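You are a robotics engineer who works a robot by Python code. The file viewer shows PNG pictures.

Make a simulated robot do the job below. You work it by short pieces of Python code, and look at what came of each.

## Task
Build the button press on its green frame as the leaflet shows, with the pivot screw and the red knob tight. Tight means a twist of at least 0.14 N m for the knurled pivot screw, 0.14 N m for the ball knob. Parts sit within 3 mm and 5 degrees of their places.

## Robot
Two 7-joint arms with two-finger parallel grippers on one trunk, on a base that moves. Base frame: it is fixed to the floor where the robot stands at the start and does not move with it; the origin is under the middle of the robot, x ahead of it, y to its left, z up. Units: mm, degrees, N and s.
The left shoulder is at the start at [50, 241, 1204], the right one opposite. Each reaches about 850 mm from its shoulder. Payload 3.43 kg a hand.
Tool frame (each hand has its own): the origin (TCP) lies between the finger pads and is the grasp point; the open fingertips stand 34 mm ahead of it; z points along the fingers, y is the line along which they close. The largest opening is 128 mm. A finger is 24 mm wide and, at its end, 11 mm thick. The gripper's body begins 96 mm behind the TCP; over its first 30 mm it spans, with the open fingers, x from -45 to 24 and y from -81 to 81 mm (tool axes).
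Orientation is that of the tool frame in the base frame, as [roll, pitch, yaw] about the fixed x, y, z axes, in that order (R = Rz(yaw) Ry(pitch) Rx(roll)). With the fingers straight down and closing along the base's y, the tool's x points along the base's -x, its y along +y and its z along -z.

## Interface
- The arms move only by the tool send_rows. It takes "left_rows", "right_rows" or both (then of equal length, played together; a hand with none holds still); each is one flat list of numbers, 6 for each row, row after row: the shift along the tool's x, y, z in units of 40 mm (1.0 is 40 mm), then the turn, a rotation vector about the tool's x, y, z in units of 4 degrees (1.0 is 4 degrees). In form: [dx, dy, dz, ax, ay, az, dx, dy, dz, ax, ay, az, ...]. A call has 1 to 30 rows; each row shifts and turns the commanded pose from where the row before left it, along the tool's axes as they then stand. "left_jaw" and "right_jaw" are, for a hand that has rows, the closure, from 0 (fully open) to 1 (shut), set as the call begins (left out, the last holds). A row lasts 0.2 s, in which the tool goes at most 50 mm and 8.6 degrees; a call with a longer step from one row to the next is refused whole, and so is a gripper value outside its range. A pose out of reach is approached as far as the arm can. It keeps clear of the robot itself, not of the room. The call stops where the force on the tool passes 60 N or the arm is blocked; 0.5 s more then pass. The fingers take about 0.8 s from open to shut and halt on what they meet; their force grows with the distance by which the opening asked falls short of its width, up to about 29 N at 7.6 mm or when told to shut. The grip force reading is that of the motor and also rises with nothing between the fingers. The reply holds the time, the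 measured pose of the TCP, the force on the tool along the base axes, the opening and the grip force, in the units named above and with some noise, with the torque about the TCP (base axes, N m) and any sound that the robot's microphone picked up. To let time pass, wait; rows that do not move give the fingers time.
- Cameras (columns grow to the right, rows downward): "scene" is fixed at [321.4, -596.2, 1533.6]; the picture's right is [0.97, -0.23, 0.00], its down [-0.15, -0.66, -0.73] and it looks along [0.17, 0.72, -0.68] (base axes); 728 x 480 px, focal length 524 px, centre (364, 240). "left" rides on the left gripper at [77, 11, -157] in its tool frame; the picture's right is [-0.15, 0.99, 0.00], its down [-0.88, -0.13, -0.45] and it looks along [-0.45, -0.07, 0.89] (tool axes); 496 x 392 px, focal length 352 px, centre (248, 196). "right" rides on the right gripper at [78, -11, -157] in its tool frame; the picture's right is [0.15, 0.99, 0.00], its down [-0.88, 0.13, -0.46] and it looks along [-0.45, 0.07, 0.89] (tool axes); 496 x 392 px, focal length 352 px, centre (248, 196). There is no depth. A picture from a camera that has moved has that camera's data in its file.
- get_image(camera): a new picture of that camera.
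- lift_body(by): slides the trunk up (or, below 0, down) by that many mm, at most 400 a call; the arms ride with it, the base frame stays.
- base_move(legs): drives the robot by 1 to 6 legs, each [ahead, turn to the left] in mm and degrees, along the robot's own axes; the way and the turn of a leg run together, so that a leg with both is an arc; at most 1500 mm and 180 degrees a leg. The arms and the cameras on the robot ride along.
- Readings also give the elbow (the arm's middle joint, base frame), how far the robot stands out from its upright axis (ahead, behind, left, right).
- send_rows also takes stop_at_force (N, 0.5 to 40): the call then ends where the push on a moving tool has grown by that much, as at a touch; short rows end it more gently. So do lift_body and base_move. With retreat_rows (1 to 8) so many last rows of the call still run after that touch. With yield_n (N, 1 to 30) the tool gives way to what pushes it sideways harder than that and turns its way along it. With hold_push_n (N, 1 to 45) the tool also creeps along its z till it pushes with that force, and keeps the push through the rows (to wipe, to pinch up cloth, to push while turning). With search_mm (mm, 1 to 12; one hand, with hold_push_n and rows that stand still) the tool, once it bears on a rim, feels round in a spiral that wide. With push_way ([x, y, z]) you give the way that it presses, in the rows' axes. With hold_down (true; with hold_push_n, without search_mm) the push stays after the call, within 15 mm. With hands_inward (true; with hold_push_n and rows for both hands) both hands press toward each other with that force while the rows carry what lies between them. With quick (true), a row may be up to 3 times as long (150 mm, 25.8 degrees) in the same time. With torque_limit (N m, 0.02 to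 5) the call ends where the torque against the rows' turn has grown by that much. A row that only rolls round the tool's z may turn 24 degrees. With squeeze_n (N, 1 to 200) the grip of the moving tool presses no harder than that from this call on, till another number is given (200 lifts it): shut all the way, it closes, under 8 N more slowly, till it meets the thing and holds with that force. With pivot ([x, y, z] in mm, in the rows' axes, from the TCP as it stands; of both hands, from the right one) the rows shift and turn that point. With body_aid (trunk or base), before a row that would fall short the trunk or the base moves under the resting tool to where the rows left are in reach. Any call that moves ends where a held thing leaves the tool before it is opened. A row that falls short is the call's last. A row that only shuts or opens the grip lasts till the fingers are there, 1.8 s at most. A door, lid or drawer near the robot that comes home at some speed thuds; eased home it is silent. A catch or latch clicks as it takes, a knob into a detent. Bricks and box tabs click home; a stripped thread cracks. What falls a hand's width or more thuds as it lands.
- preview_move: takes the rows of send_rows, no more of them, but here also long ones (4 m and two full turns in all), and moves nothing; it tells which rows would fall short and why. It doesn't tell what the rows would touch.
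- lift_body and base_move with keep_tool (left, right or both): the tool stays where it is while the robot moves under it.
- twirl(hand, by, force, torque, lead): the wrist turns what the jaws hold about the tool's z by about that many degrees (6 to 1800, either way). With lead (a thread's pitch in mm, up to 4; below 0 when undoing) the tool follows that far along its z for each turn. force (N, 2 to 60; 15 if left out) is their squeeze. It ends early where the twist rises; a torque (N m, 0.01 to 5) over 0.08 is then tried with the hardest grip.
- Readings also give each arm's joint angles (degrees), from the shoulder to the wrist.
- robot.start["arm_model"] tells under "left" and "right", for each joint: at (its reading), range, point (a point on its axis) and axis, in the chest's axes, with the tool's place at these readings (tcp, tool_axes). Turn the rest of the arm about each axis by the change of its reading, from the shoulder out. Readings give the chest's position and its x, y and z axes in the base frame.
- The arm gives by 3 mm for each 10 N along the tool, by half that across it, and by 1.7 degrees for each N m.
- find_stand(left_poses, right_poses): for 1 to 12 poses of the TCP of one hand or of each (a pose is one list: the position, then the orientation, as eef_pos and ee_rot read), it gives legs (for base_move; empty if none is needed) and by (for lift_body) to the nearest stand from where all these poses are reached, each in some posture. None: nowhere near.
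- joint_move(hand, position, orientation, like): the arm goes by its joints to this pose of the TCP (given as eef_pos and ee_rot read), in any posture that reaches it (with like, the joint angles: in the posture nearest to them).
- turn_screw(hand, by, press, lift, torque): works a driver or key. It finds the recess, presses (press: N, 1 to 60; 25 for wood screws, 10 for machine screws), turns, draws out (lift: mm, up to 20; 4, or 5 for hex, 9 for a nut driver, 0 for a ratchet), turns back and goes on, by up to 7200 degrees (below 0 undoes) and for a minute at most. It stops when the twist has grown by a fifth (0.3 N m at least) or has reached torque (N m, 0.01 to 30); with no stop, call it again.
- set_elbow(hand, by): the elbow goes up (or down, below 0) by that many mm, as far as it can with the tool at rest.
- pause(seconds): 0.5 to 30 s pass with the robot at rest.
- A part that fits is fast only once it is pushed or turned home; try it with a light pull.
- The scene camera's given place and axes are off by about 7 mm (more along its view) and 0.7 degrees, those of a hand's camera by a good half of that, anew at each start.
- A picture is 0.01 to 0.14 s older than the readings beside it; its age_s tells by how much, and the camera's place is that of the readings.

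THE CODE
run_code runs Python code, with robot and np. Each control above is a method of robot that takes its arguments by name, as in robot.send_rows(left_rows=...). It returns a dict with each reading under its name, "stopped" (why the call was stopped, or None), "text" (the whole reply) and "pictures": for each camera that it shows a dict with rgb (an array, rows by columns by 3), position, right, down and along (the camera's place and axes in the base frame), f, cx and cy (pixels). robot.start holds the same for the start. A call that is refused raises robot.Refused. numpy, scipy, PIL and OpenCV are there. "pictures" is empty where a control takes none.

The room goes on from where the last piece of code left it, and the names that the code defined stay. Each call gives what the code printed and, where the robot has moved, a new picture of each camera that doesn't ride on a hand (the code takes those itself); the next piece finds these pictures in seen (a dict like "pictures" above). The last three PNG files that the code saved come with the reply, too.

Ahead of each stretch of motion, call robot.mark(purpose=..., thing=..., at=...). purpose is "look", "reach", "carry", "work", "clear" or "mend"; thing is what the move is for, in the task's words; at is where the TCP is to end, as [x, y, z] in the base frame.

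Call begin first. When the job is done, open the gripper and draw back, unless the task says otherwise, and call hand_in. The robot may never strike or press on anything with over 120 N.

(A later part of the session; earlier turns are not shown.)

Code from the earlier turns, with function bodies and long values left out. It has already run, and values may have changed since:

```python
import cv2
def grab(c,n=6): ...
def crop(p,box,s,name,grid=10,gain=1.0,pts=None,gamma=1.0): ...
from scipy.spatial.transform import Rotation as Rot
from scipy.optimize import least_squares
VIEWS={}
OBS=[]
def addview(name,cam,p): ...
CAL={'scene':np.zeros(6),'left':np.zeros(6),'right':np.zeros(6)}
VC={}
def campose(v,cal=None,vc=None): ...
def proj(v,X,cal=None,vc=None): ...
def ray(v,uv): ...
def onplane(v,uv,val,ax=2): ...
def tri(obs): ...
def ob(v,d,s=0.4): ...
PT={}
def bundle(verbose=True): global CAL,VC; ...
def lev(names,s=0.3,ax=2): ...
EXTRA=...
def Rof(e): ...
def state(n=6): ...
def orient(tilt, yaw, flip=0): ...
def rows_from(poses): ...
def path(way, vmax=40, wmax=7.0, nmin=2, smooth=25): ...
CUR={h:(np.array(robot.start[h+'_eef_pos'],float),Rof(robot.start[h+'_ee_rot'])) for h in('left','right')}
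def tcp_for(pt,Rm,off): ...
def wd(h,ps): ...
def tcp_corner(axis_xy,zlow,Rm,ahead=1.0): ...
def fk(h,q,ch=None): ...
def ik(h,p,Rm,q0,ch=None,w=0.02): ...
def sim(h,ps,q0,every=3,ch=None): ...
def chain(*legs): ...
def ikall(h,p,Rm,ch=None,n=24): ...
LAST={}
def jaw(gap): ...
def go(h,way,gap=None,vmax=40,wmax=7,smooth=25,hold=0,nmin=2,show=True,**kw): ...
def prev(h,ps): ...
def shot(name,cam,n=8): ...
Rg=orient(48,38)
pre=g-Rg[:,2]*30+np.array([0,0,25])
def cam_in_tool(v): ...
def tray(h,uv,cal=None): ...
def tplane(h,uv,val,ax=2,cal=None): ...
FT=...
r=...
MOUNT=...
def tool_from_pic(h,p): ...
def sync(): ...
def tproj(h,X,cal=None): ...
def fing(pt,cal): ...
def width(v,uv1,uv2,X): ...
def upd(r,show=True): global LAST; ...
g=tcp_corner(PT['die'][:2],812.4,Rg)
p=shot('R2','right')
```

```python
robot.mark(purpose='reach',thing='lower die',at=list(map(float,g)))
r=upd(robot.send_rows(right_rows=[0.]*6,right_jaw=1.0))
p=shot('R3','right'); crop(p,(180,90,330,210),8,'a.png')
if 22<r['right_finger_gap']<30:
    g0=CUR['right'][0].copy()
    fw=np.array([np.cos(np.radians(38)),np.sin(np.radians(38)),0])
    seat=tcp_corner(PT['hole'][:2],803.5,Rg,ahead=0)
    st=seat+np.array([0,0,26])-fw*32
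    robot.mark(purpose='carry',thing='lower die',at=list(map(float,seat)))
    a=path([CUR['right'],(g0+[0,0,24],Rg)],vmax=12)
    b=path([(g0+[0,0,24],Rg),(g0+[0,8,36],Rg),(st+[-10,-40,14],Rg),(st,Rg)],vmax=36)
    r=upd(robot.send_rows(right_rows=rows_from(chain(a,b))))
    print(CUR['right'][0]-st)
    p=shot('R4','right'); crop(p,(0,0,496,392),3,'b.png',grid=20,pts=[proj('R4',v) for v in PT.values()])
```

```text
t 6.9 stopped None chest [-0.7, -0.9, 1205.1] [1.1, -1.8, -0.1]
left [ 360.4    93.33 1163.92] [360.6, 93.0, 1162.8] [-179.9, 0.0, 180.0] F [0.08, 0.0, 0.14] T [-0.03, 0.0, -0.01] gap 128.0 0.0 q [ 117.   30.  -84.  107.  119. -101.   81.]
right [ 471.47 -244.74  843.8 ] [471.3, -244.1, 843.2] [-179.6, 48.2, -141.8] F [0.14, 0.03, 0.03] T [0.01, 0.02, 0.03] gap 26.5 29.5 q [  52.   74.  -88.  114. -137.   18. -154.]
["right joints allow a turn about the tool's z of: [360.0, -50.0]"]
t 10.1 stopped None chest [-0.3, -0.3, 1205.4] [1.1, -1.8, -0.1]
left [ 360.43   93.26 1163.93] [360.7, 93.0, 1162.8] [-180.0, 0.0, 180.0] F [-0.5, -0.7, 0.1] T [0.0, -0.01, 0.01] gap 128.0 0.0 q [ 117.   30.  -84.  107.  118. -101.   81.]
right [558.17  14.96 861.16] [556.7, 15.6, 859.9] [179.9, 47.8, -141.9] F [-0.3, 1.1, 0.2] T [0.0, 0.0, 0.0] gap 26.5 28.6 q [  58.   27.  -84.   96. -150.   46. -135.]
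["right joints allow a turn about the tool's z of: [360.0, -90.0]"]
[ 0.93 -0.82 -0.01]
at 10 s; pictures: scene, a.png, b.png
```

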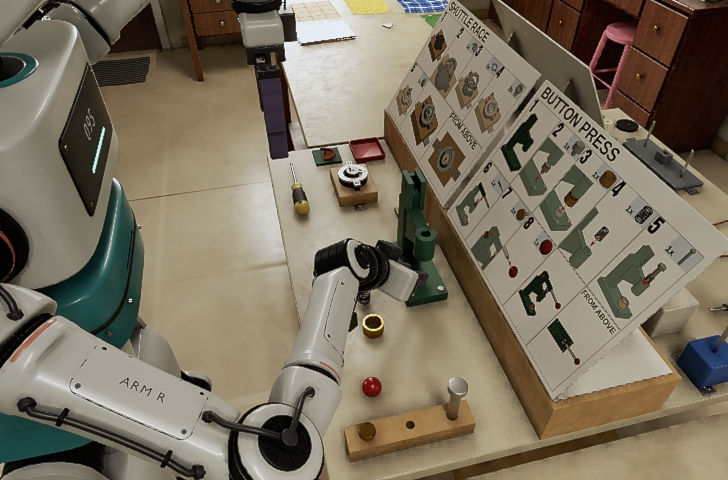

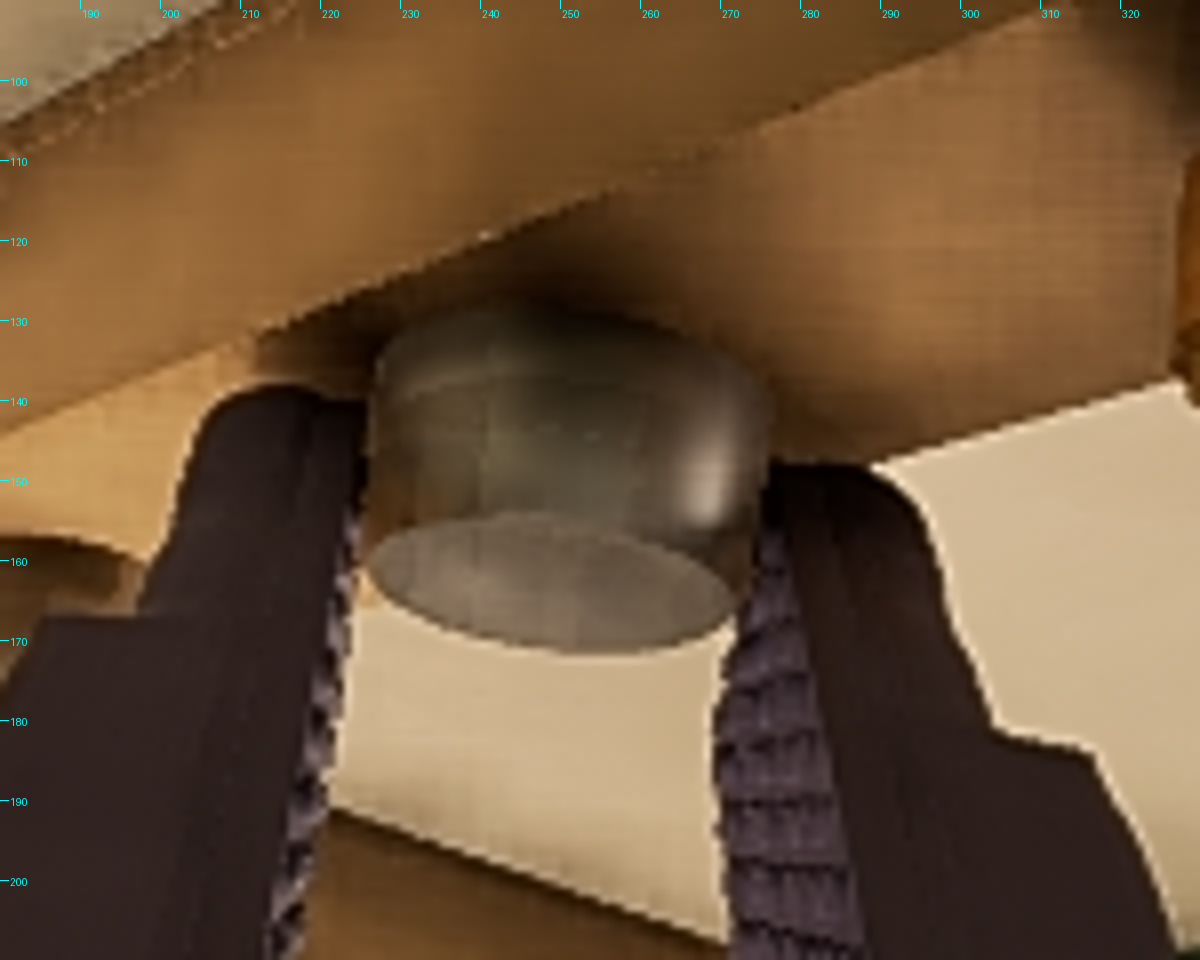

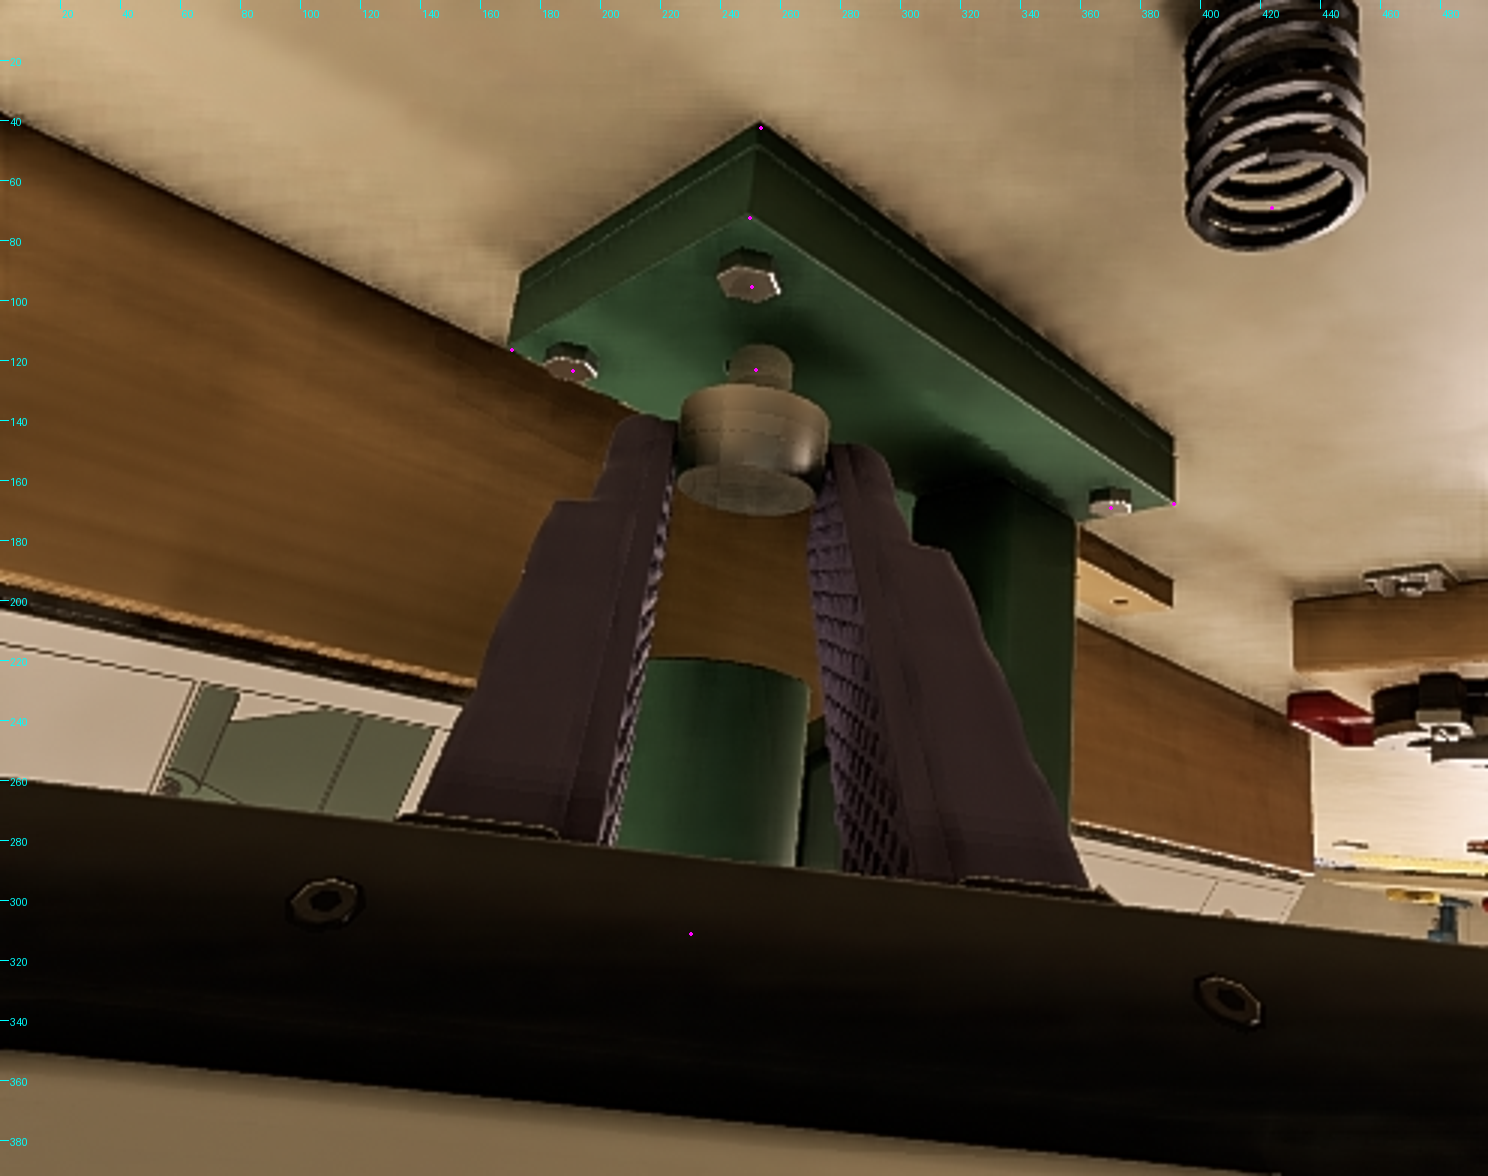

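```python
for v in('R2','R3'):
    print(v,VIEWS[v]['t'],Rot.from_matrix(VIEWS[v]['R']).as_euler('xyz',degrees=True),proj(v,PT['rk1']),proj(v,PT['ring']),proj(v,PT['rk3']))
def shift(p,q,box):
    a=cv2.cvtColor(p['f32'],cv2.COLOR_RGB2GRAY)[box[1]:box[3],box[0]:box[2]];b=cv2.cvtColor(q['f32'],cv2.COLOR_RGB2GRAY)[box[1]:box[3],box[0]:box[2]]
    w=np.eye(2,3,dtype=np.float32)
    cc,w=cv2.findTransformECC(a,b,w,cv2.MOTION_TRANSLATION);return w[:,2],cc
for box in((420,80,470,120),(385,175,460,240),(120,110,160,170)): print(shift(VIEWS['R2']['p'],VIEWS['R3']['p'],box))
p=VIEWS['R4']['p']
crop(p,(160,30,300,180),9,'a.png',gamma=0.65)
crop(p,(340,0,470,185),8,'b.png',gamma=0.65)
p=shot('L1','left'); crop(p,(170,160,330,290),9,'c.png',gamma=0.7)
```

```text
R2 [ 347.  -357.5  891.6] [105.2    6.14 133.53] [448.67 102.28] [411.97 209.71] [141.34 161.04]
R3 [ 345.3 -357.3  891. ] [105.     6.49 133.5 ] [445.71 104.42] [410.88 210.21] [140.86 160.39]
(array([0.92, 0.67], dtype=float32), 0.9955173396323358)
(array([0.4 , 0.45], dtype=float32), 0.9685130909737791)
(array([ 0.54, -1.35], dtype=float32), 0.9413624645377361)
at 10 s; pictures: a.png, b.png, c.png
```

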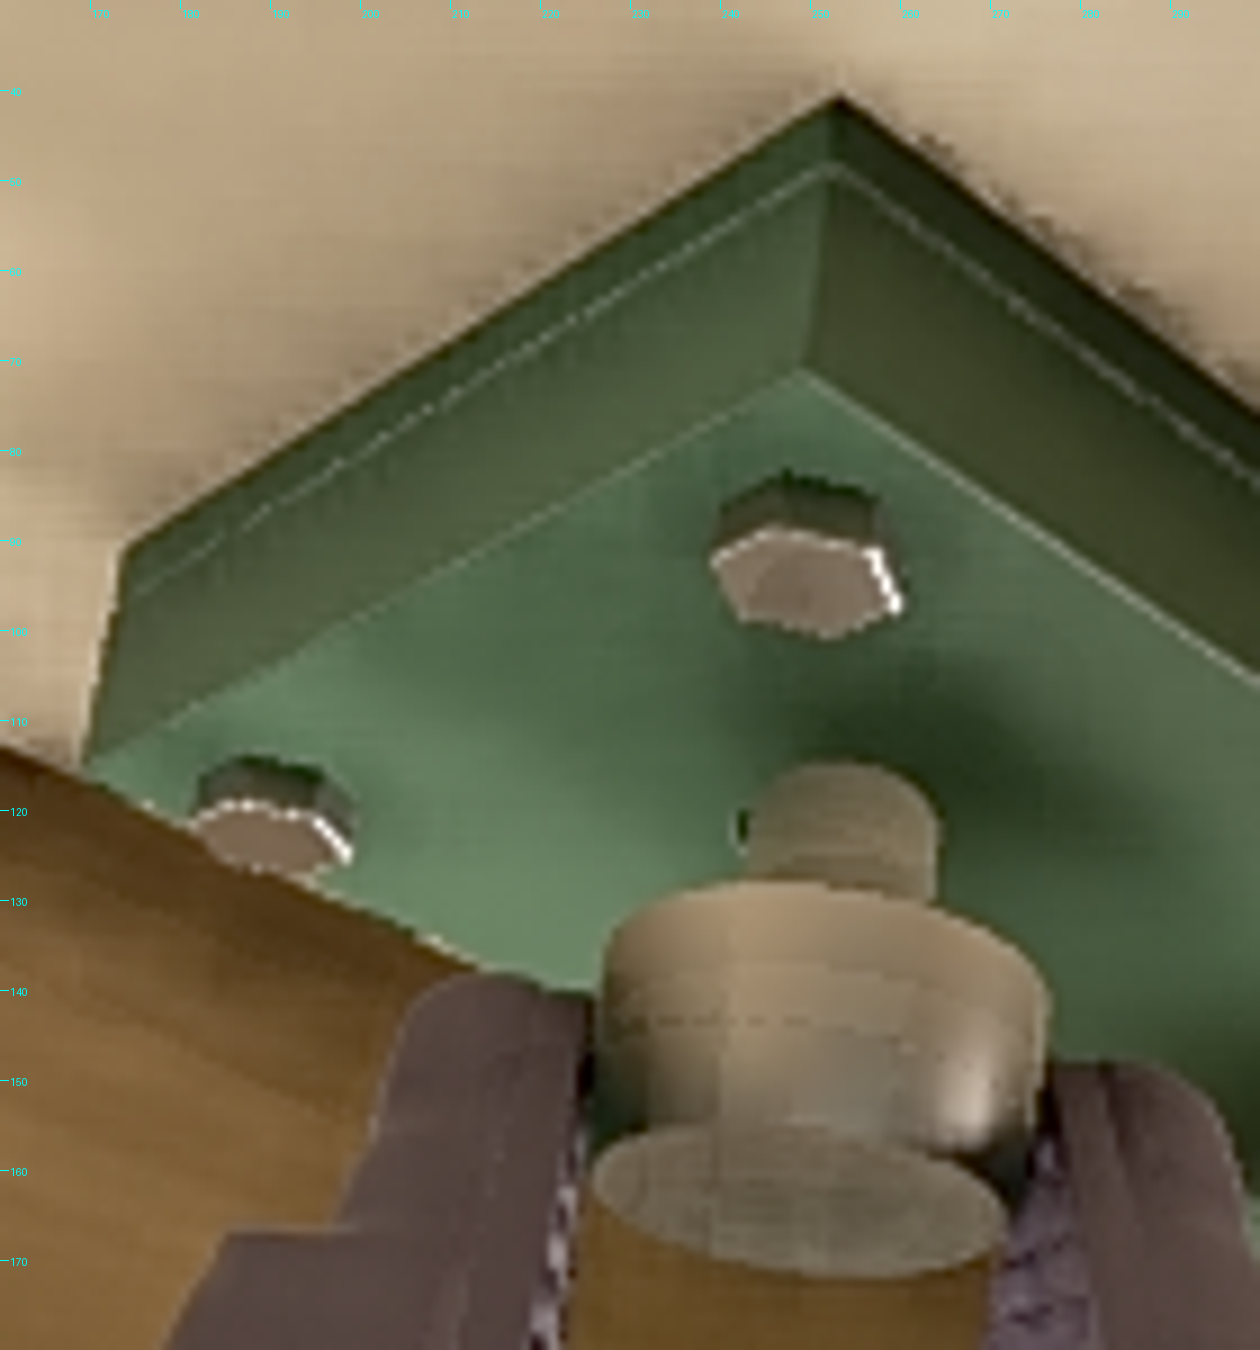

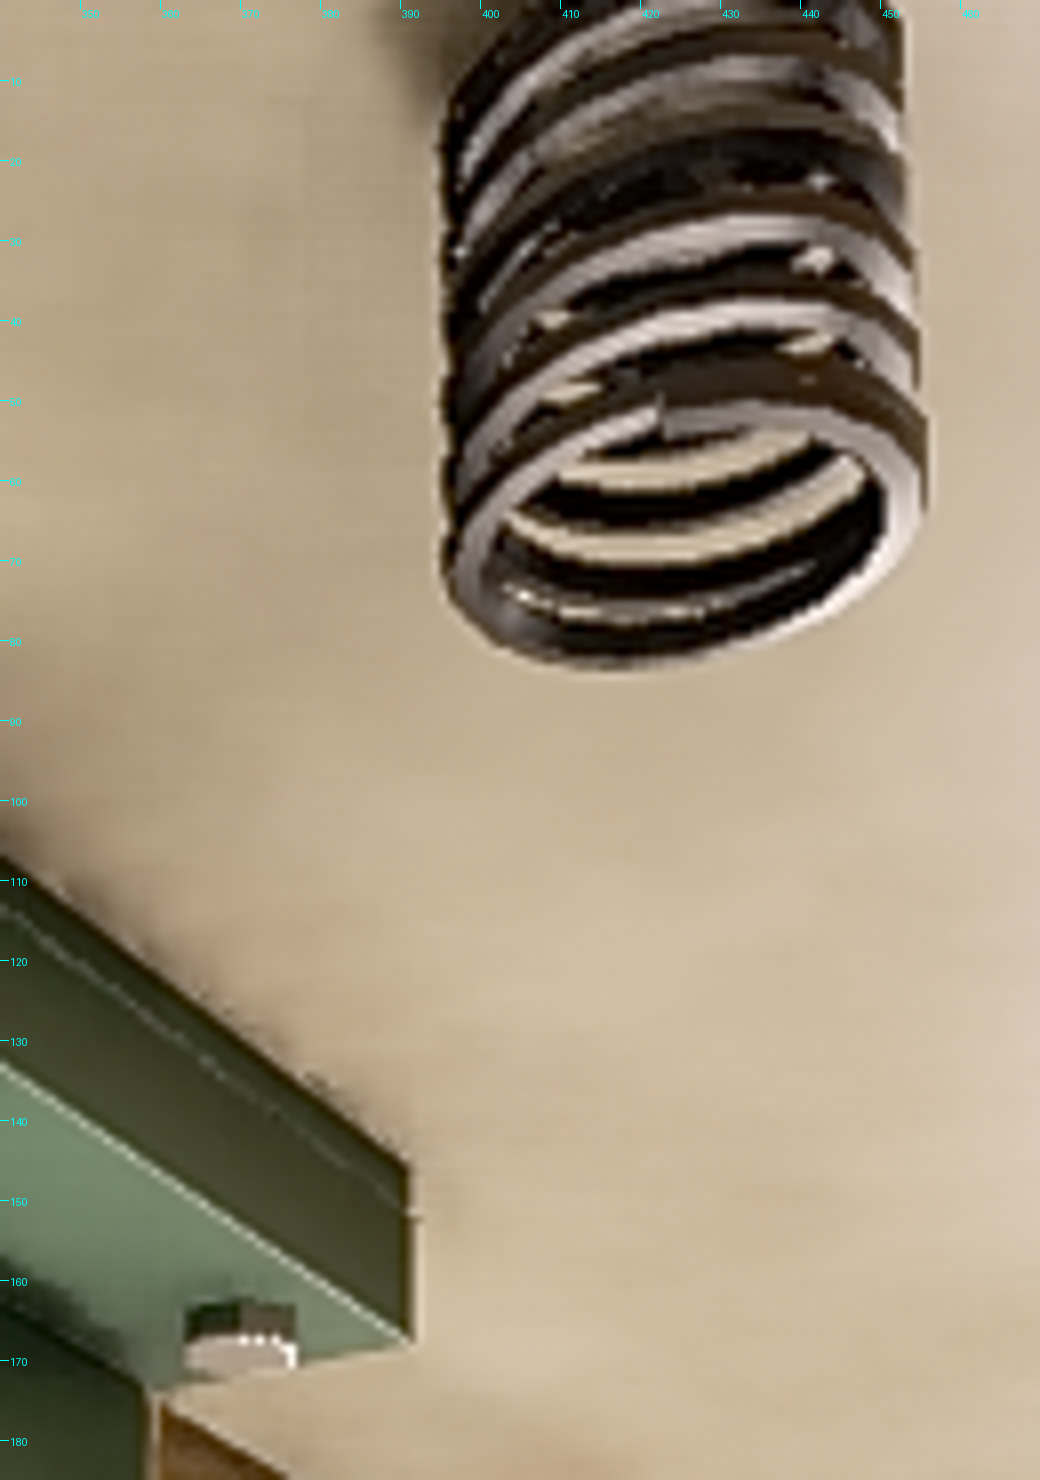

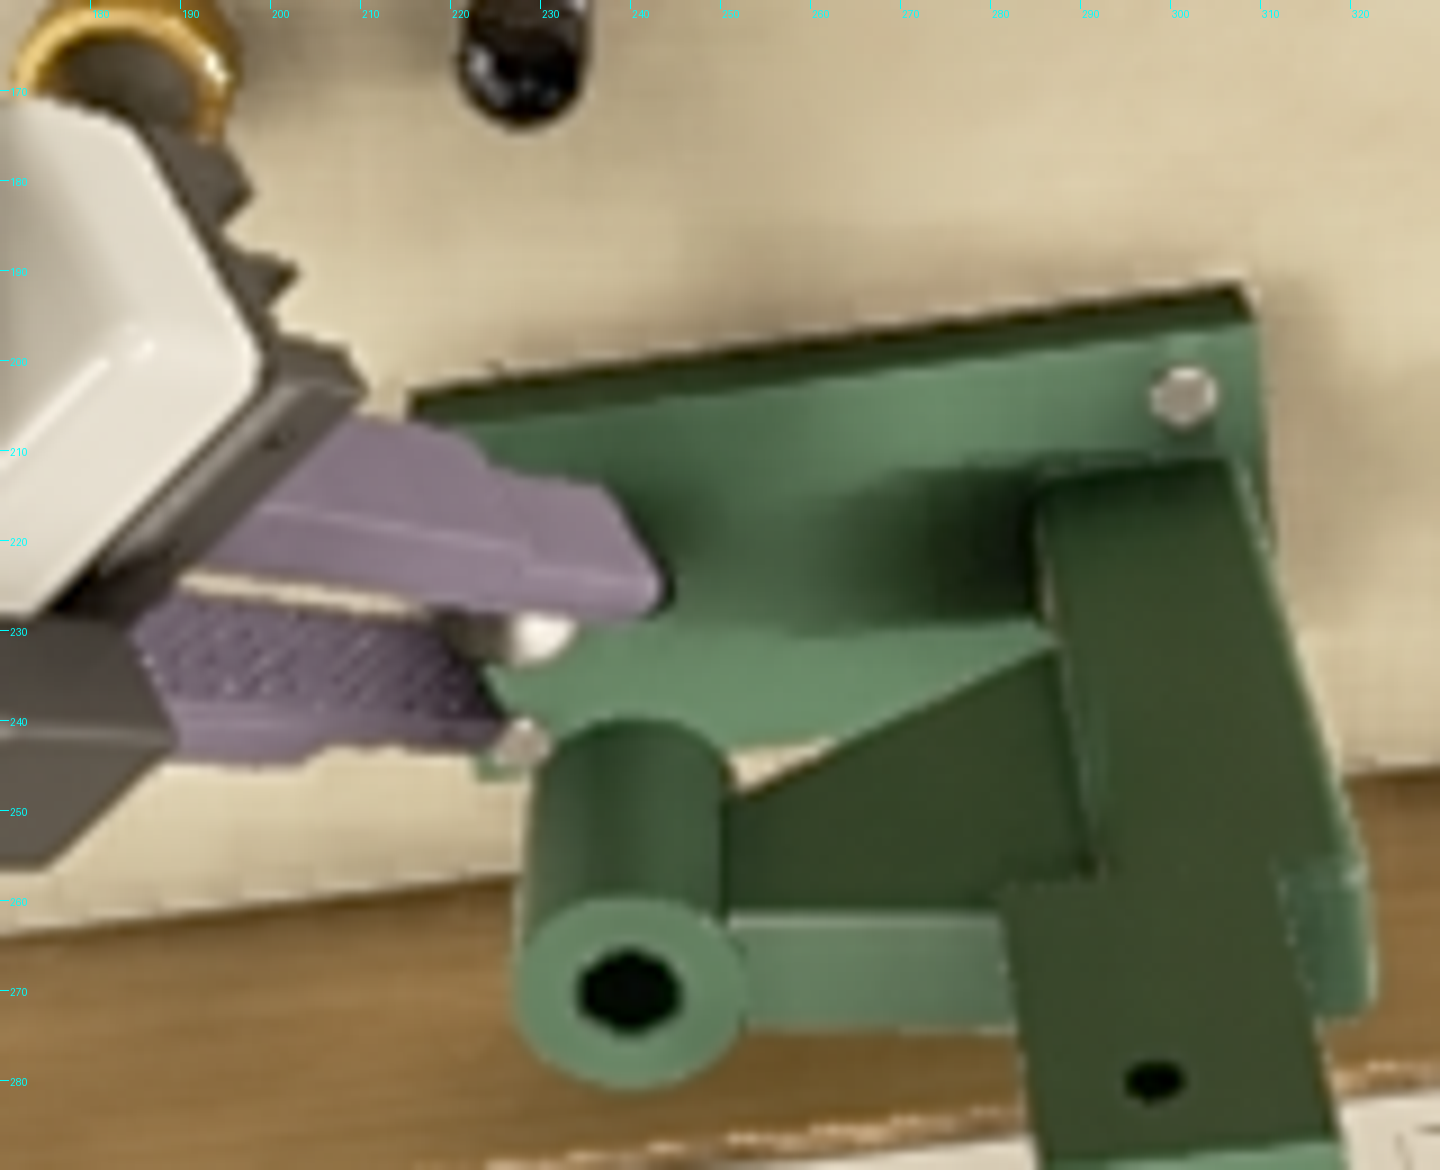

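```python
p=VIEWS['R3']['p']
crop(p,(315,30,465,180),9,'a.png',gamma=0.65)
crop(p,(350,175,470,255),10,'b.png',gamma=0.65)
crop(p,(130,110,290,180),9,'c.png',gamma=0.65)
```

```text
at 10 s; pictures: a.png, b.png, c.png
```

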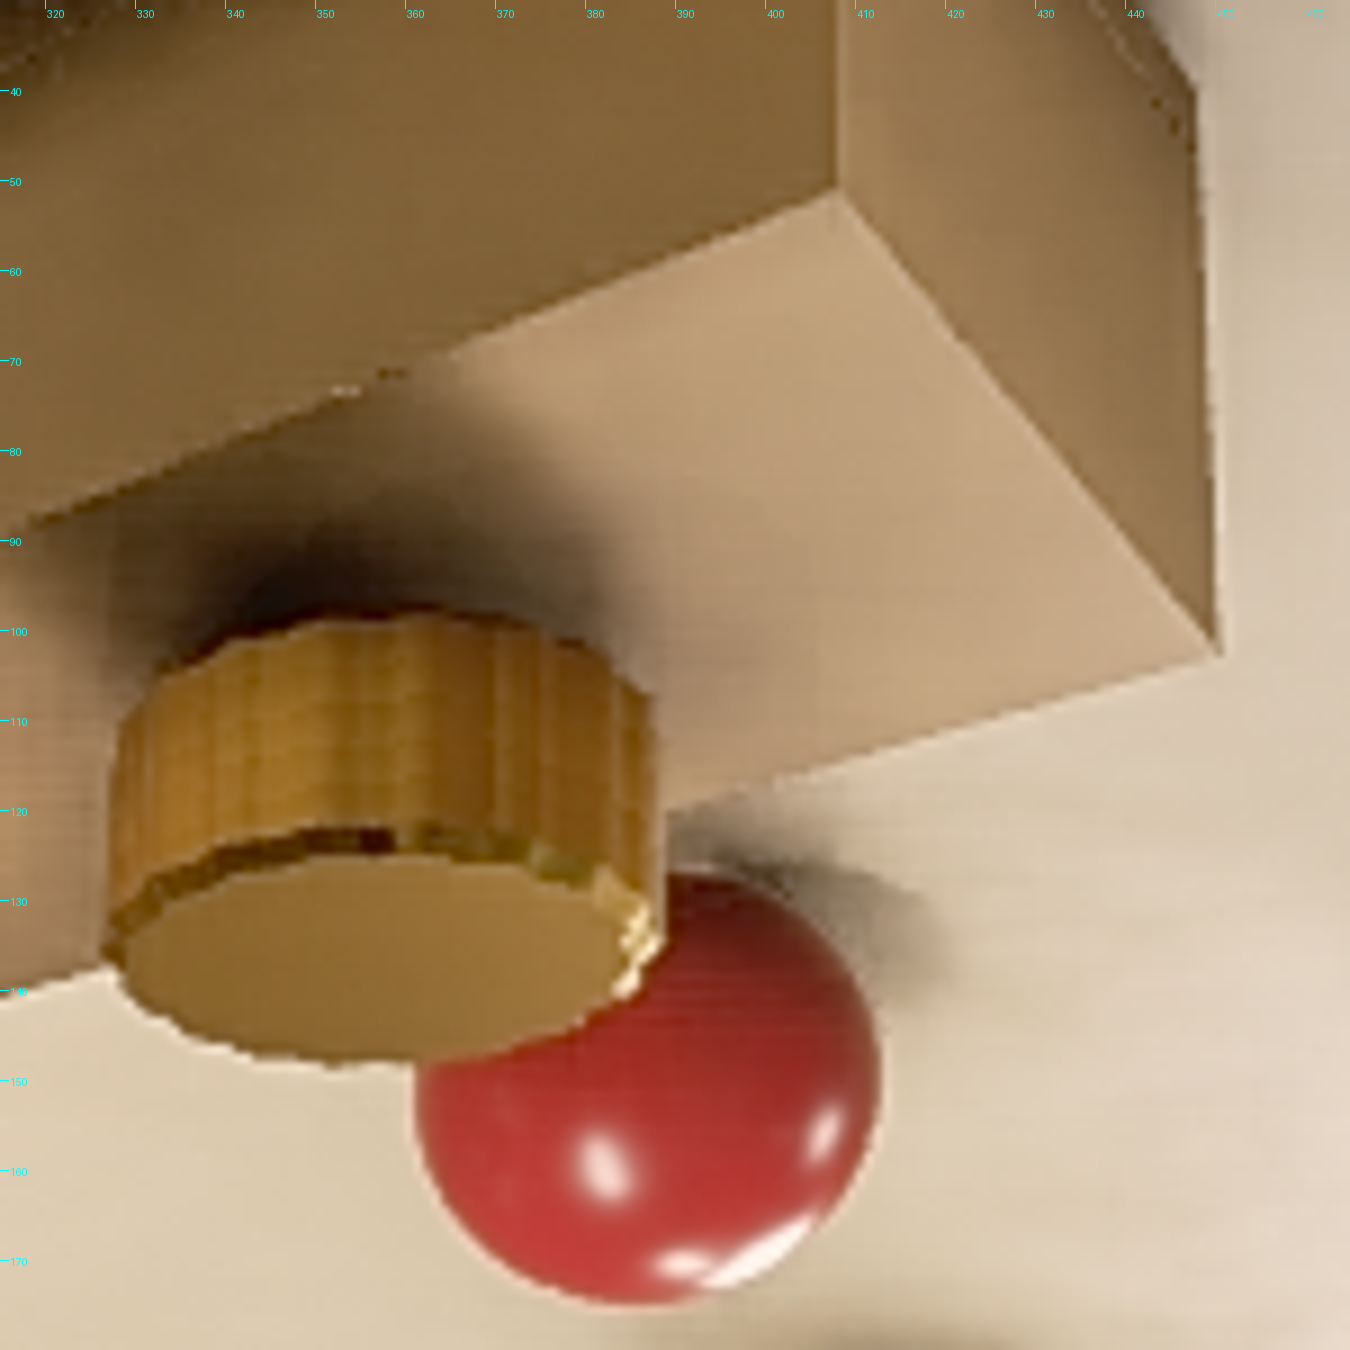

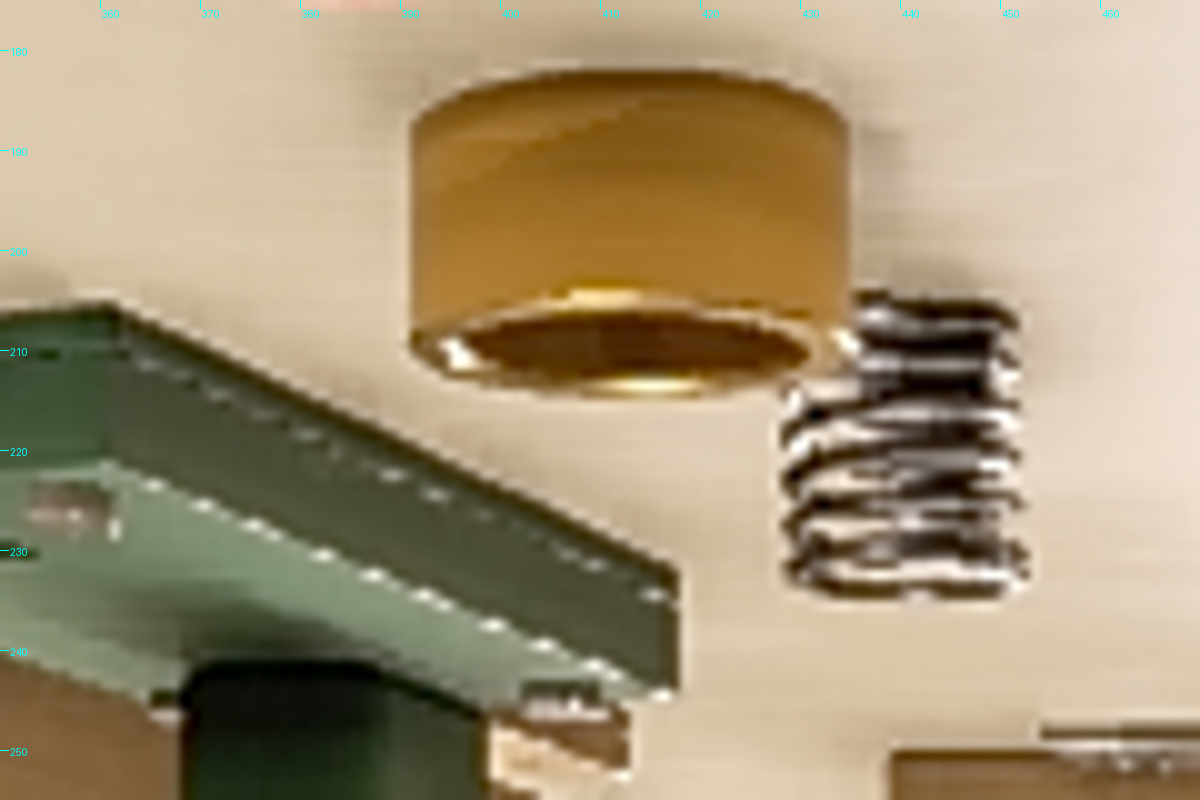

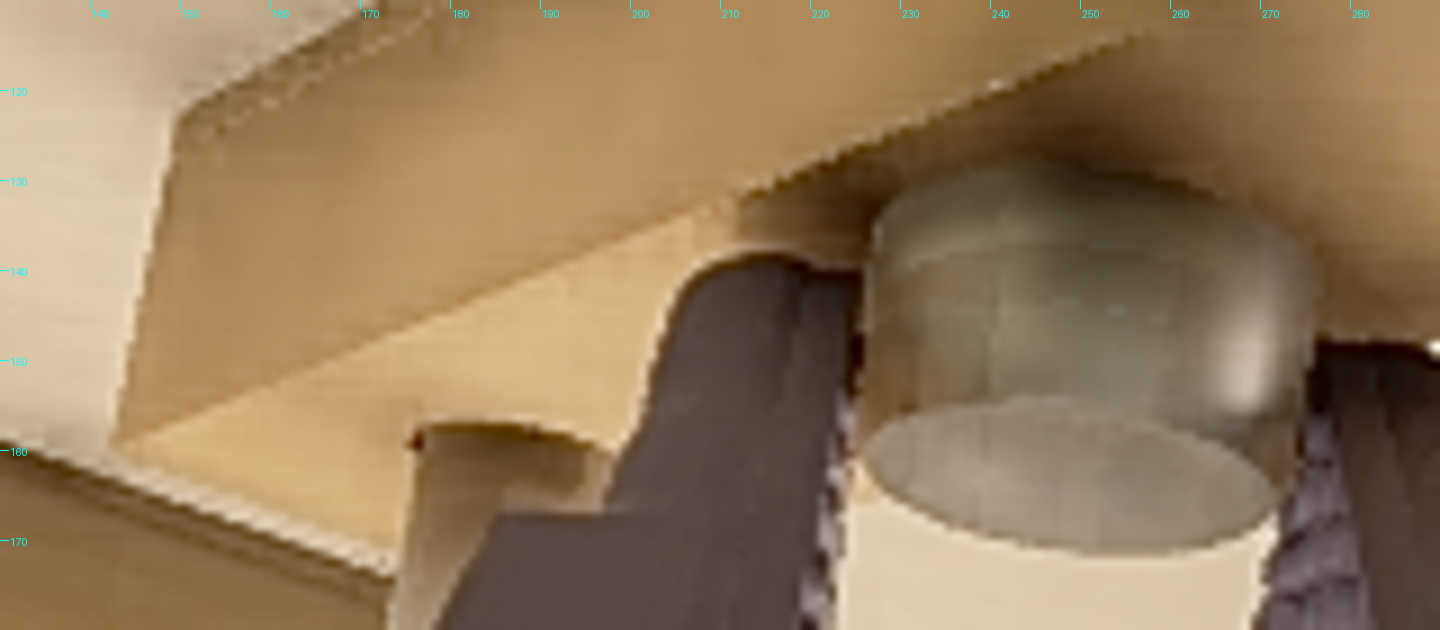

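```python
ob('R3',dict(rk1=(450.8,102.5),rk2=(408,50.7),rk1b=(447.8,39.7),rk3=(142.3,159.5),screw=(356.9,136.5),ball=(386.9,150.8),ring=(413,209.3),nfb=(360.8,205.2),nf=(360.3,221.2),nb=(418,244.7),die=(249.1,163.0)),0.5)
ob('R3',dict(spring=(440.5,232),bnf=(357.3,228.3),bnb=(406.5,246)),0.8)
ob('R4',dict(nf=(249.2,71),nfb=(253.3,40.4),ff=(169,115),nb=(391.8,167.8),bnf=(249.6,94.9),bff=(190.1,123.3),bnb=(370,169.3)),0.4)
ob('R4',dict(spring=(425.3,67),hole=(251.5,122.8)),1.0)
VSIG=np.array([.7,.7,.7,.12,.12,.12])
def bundle(verbose=True,only=None):
    global CAL,VC
    names=sorted({o[1] for o in OBS if sum(1 for q in OBS if q[1]==o[1])>=2})
    obs=[o for o in OBS if o[1] in names]
    hv=sorted({o[0] for o in obs if VIEWS[o[0]]['cam']!='scene'})
    x0=np.concatenate([CAL['scene'],CAL['left'],CAL['right']]+[VC.get(v,np.zeros(6)) for v in hv]+[PT[n] if n in PT else tri([(o[0],o[2]) for o in obs if o[1]==n]) for n in names])
    byv={v:[o for o in obs if o[0]==v] for v in sorted({o[0] for o in obs})}
    def unpack(x):
        cal={'scene':x[:6],'left':x[6:12],'right':x[12:18]}
        vc={v:x[18+6*i:24+6*i] for i,v in enumerate(hv)}
        k=18+6*len(hv)
        return cal,vc,{n:x[k+3*i:k+3+3*i] for i,n in enumerate(names)}
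    def res(x):
        cal,vc,pt=unpack(x)
        r=[cal['scene']/np.array([4,4,7,.4,.4,.4]),cal['left']/np.array([2.5,2.5,4,.25,.25,.25]),cal['right']/np.array([2.5,2.5,4,.25,.25,.25])]
        for v in hv: r.append(vc[v]/VSIG)
        for v,oo in byv.items():
            q=proj(v,np.array([pt[o[1]] for o in oo]),cal,vc)
            r.append(((q-np.array([o[2] for o in oo]))/np.array([o[3] for o in oo])[:,None]).ravel())
        for e in EXTRA: r.append(np.atleast_1d(e(pt,cal)))
        return np.concatenate(r)
    s=least_squares(res,x0,loss='soft_l1',f_scale=2,max_nfev=25)
    cal,vc,pt=unpack(s.x); CAL=cal; VC=vc; PT.update(pt)
    C=np.linalg.inv(s.jac.T@s.jac); sd=unpack(np.sqrt(np.diag(C)))[2]
    if verbose:
        print('cost',s.cost,CAL); print({k:v for k,v in VC.items()})
        for n in names:
            if only is None or n in only: print(n,pt[n],'sd',sd[n],'err',' '.join('%s:%.1f'%(o[0],np.linalg.norm(proj(o[0],pt[n])-o[2])) for o in obs if o[1]==n))
EXTRA.append(lambda pt,cal:[(pt['hole'][0]-(pt['bnf'][0]+pt['bff'][0])/2)/0.2,(pt['hole'][0]-(pt['nf'][0]+pt['ff'][0])/2)/0.2])
bundle()
def tool_of(v):
    # true tool pose in the map, from the fitted camera pose
    h=VIEWS[v]['cam'];Rc,tc=campose(v);Rm,t=MOUNT[h];c=CAL[h]
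    R2=Rm@Rot.from_rotvec(np.radians(c[3:])).as_matrix();t2=t+Rm@c[:3]
    Rt=Rc@R2.T;return tc-Rt@t2,Rt
for v in('R0','R1','R3','R4'): 
    t,Rt=tool_of(v);print(v,t,Rot.from_matrix(Rt).as_euler('xyz',degrees=True))
t3,Rt3=tool_of('R3');die_t=Rt3.T@(PT['die']-t3);print('die in tool',die_t)
t4,Rt4=tool_of('R4');top=t4+Rt4@die_t;print('top',top,proj('R4',top))
def circ(c,r,ax=2,n=36):
    a=np.linspace(0,2*np.pi,n,endpoint=False);e=np.eye(3);u,w=e[(ax+1)%3],e[(ax+2)%3]
    return np.array(c)+r*(np.outer(np.cos(a),u)+np.outer(np.sin(a),w))
pts=np.vstack([circ(top,13.2),circ(top-[0,0,14.7],13.9),circ(top-[0,0,26.7],6),circ(PT['hole'],6.3)])
crop(VIEWS['R4']['p'],(210,100,290,180),14,'a.png',gamma=0.65,pts=proj('R4',pts))
```

```text
cost 41.32868225934814 {'scene': array([ 6.47, -2.1 ,  3.41,  0.3 ,  0.41,  0.54]), 'left': array([-0.88, -3.38,  2.71,  0.07, -0.01, -0.05]), 'right': array([ 1.12,  2.03,  2.4 ,  0.16, -0.25,  0.03])}
{'L0': array([-0.38, -0.09,  0.39,  0.  , -0.04, -0.02]), 'R0': array([-0.19, -0.1 , -0.86, -0.01, -0.02,  0.01]), 'R1': array([ 0.7 , -0.24, -0.19,  0.06, -0.02,  0.02]), 'R3': array([-0.71,  0.35,  0.59, -0.01, -0.03, -0.01]), 'R4': array([ 0.34, -0.18,  0.23,  0.03,  0.03, -0.03])}
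ball [ 448.83 -149.69  794.33] sd [0.79 0.75 0.8 ] err S0:0.3 L0:0.3 R0:0.2 R1:0.3 R3:0.3
bff [624.27  16.38 805.06] sd [1.07 0.88 0.85] err S0:0.1 L0:0.2 R4:0.1
bnb [566.04 150.04 804.97] sd [1.   1.09 0.87] err S0:0.2 L0:0.1 R0:0.7 R3:0.2 R4:0.1
bnf [566.18  16.29 805.11] sd [0.92 0.83 0.84] err S0:0.2 L0:0.1 R0:0.4 R3:0.9 R4:0.1
boss [595.22  45.33 921.63] sd [0.95 0.87 1.03] err S0:0.3 L0:0.3
c1 [579.16 105.4  989.63] sd [1.19 0.97 1.03] err S0:0.1 L0:0.1
c1b [579.26 145.14 989.66] sd [1.25 1.04 1.04] err S0:0.6 L0:0.3
c2 [588.76 105.25 989.67] sd [1.28 0.99 1.03] err S0:0.7 L0:0.5
c3 [601.02 104.8  989.6 ] sd [1.26 1.   1.03] err S0:0.3 L0:0.3
die [ 485.02 -234.75  824.76] sd [0.88 0.71 0.75] err S0:0.3 L0:0.1 R0:0.5 R1:0.2 R3:0.3
ff [634.81   5.6  800.56] sd [1.11 0.88 0.85] err S0:0.3 L0:0.3 R4:0.2
hole [595.25  45.31 800.68] sd [0.94 0.87 0.87] err S0:0.2 L0:0.2 R0:0.1 R4:0.2
lb1 [403.77 105.05 807.33] sd [0.99 1.07 1.79] err S0:0.1 L0:0.0
lb2 [415.97 104.81 808.46] sd [1.02 1.08 1.8 ] err S0:0.2 L0:0.2
lf1 [403.72  -4.45 808.42] sd [0.8  0.99 0.95] err S0:0.1 L0:1.1 R0:1.6 R1:0.2
lf2 [415.59  -4.77 808.42] sd [0.79 0.85 0.92] err S0:0.5 L0:0.1 R0:0.5 R1:0.1
ltip [ 409.33 -101.43  800.77] sd [1.28 1.18 2.34] err S0:0.4 L0:0.5 R0:0.5
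nb [555.45 164.8  800.65] sd [1.01 1.22 0.87] err S0:0.1 L0:0.1 R1:0.3 R3:0.3 R4:0.2
nf [555.7    5.2  800.66] sd [0.89 0.82 0.83] err S0:0.3 L0:0.7 R0:1.8 R1:0.3 R3:0.1 R4:0.0
nfb [556.53   6.09 780.98] sd [0.95 0.88 0.86] err S0:0.2 L0:0.2 R0:0.2 R1:0.3 R3:0.3 R4:0.0
piv [579.71 122.36 972.81] sd [1.26 0.97 1.3 ] err S0:0.6 L0:0.4
ring [481.84 -30.02 801.94] sd [0.81 0.81 0.83] err S0:0.1 L0:0.1 R0:0.0 R1:0.2 R3:0.2
rk1 [ 390.21 -214.3   810.21] sd [0.75 0.79 0.78] err S0:0.3 L0:0.6 R0:0.9 R1:0.1 R3:0.1
rk1b [ 390.24 -214.85  780.7 ] sd [0.78 0.8  0.84] err L0:0.2 R0:0.5 R3:0.2
rk2 [ 390.22 -254.17  810.19] sd [0.78 0.75 0.79] err S0:0.0 L0:0.3 R0:0.4 R3:0.0
rk2b [ 390.01 -254.23  780.88] sd [0.98 0.88 0.9 ] err S0:0.2 R0:0.2
rk3 [ 580.18 -254.11  810.15] sd [1.2  0.78 0.79] err S0:0.3 R0:0.3 R1:0.1 R3:0.1
rk4 [ 580.39 -214.45  810.19] sd [1.18 0.95 0.83] err S0:0.2 R0:0.2
screw [ 419.9  -234.49  825.65] sd [0.79 0.72 0.75] err S0:0.2 L0:0.2 R0:0.3 R1:0.4 R3:0.3
spring [483.38  41.86 809.4 ] sd [0.88 1.24 1.04] err S0:0.0 L0:0.2 R0:0.1 R1:0.3 R3:0.3 R4:0.1
R0 [ 267.96 -144.87 1138.99] [179.88  -0.12 179.89]
R1 [ 452.89 -259.14  890.63] [ 179.91   47.97 -142.06]
R3 [ 472.48 -244.85  844.09] [-179.65   48.14 -141.8 ]
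R4 [558.02  15.34 860.81] [ 179.92   47.76 -141.75]
die in tool [ 3.65  0.33 24.89]
top [570.34  25.52 841.37] [249.43 162.97]
at 10 s; pictures: a.png
```

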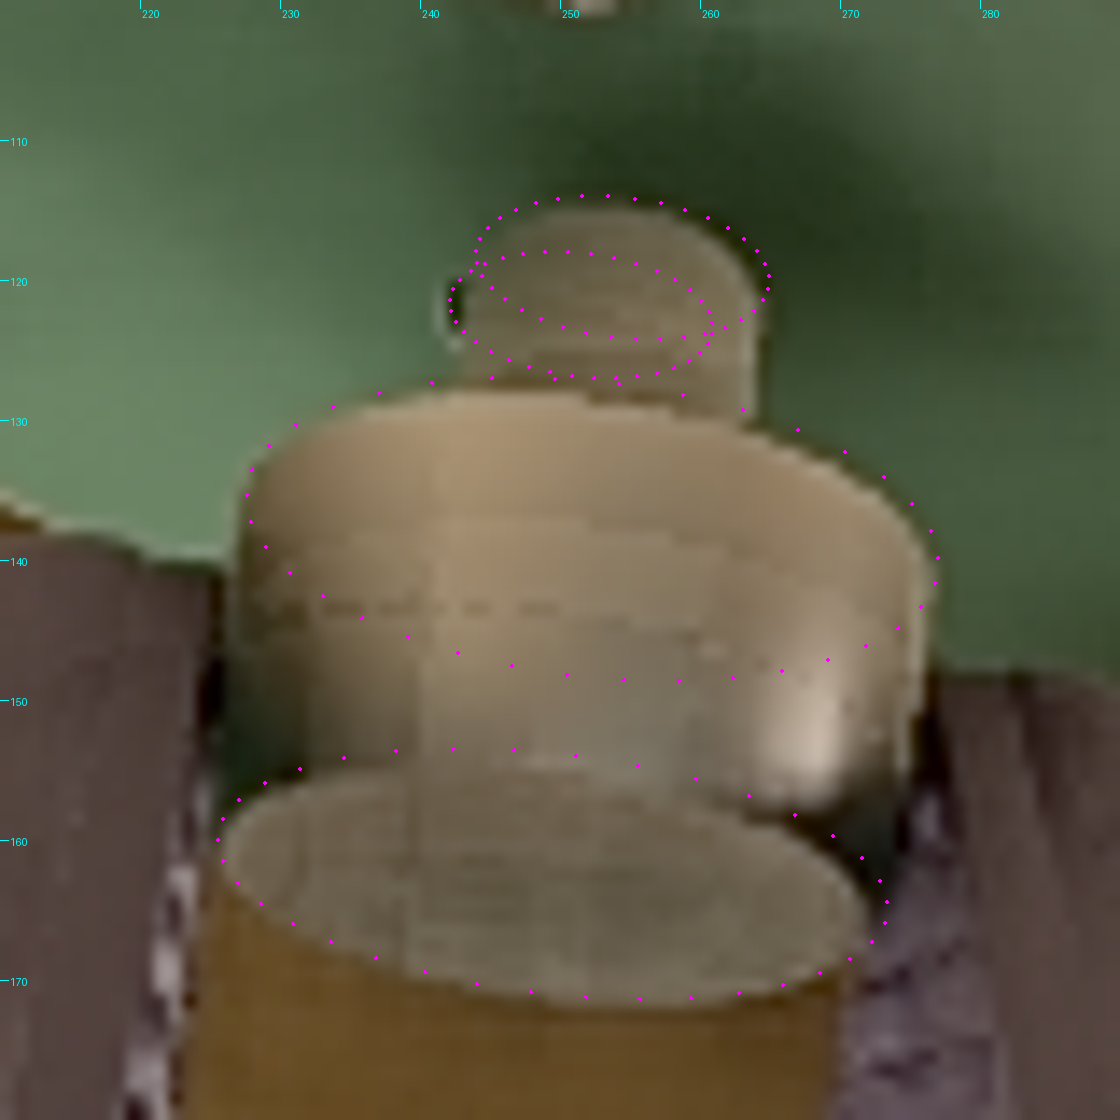

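```python
def rel(h,ds,Rm=None,**kw):
    p,R_=CUR[h]; Rm=R_ if Rm is None else Rm
    return go(h,[(p+np.array(d,float),Rm) for d in ds],**kw)
die_t=np.array([3.5,0.0,24.8])
top=t4+Rt4@die_t
d=np.array([PT['hole'][0]-top[0],PT['hole'][1]-top[1],-11.3]);print(d)
rel('right',[d*[.8,.8,.5],d],vmax=14,smooth=8)
p=shot('R5','right')
pts=np.vstack([proj('R5',circ(PT['hole'],6.3)),proj('R5',np.array([PT[n] for n in('nf','nfb','ff','nb','bnf','bff','bnb')]))])
crop(p,(150,0,310,180),7,'a.png',gamma=0.65,pts=pts)
crop(p,(350,100,450,190),7,'b.png',gamma=0.65,pts=pts)
```

```text
[ 24.68  20.03 -11.3 ]
t 11.5 stopped None chest [-0.3, -0.3, 1205.4] [1.1, -1.8, -0.1]
left [ 360.41   93.24 1163.93] [360.7, 93.0, 1162.8] [-180.0, 0.0, 180.0] F [-0.3, 0.2, 0.1] T [-0.01, 0.05, 0.0] gap 128.0 0.0 q [ 117.   30.  -84.  107.  118. -101.   81.]
right [581.53  34.73 849.67] [582.3, 35.6, 848.9] [179.9, 47.8, -141.9] F [-0.6, 0.4, -0.8] T [0.02, -0.02, -0.01] gap 26.5 28.9 q [  59.   21.  -84.   86. -149.   42. -137.]
["right joints allow a turn about the tool's z of: [360.0, -100.0]"]
err [-1.32 -0.26 -0.19] [0.02 0.02 0.11]
at 12 s; pictures: scene, a.png, b.png
```

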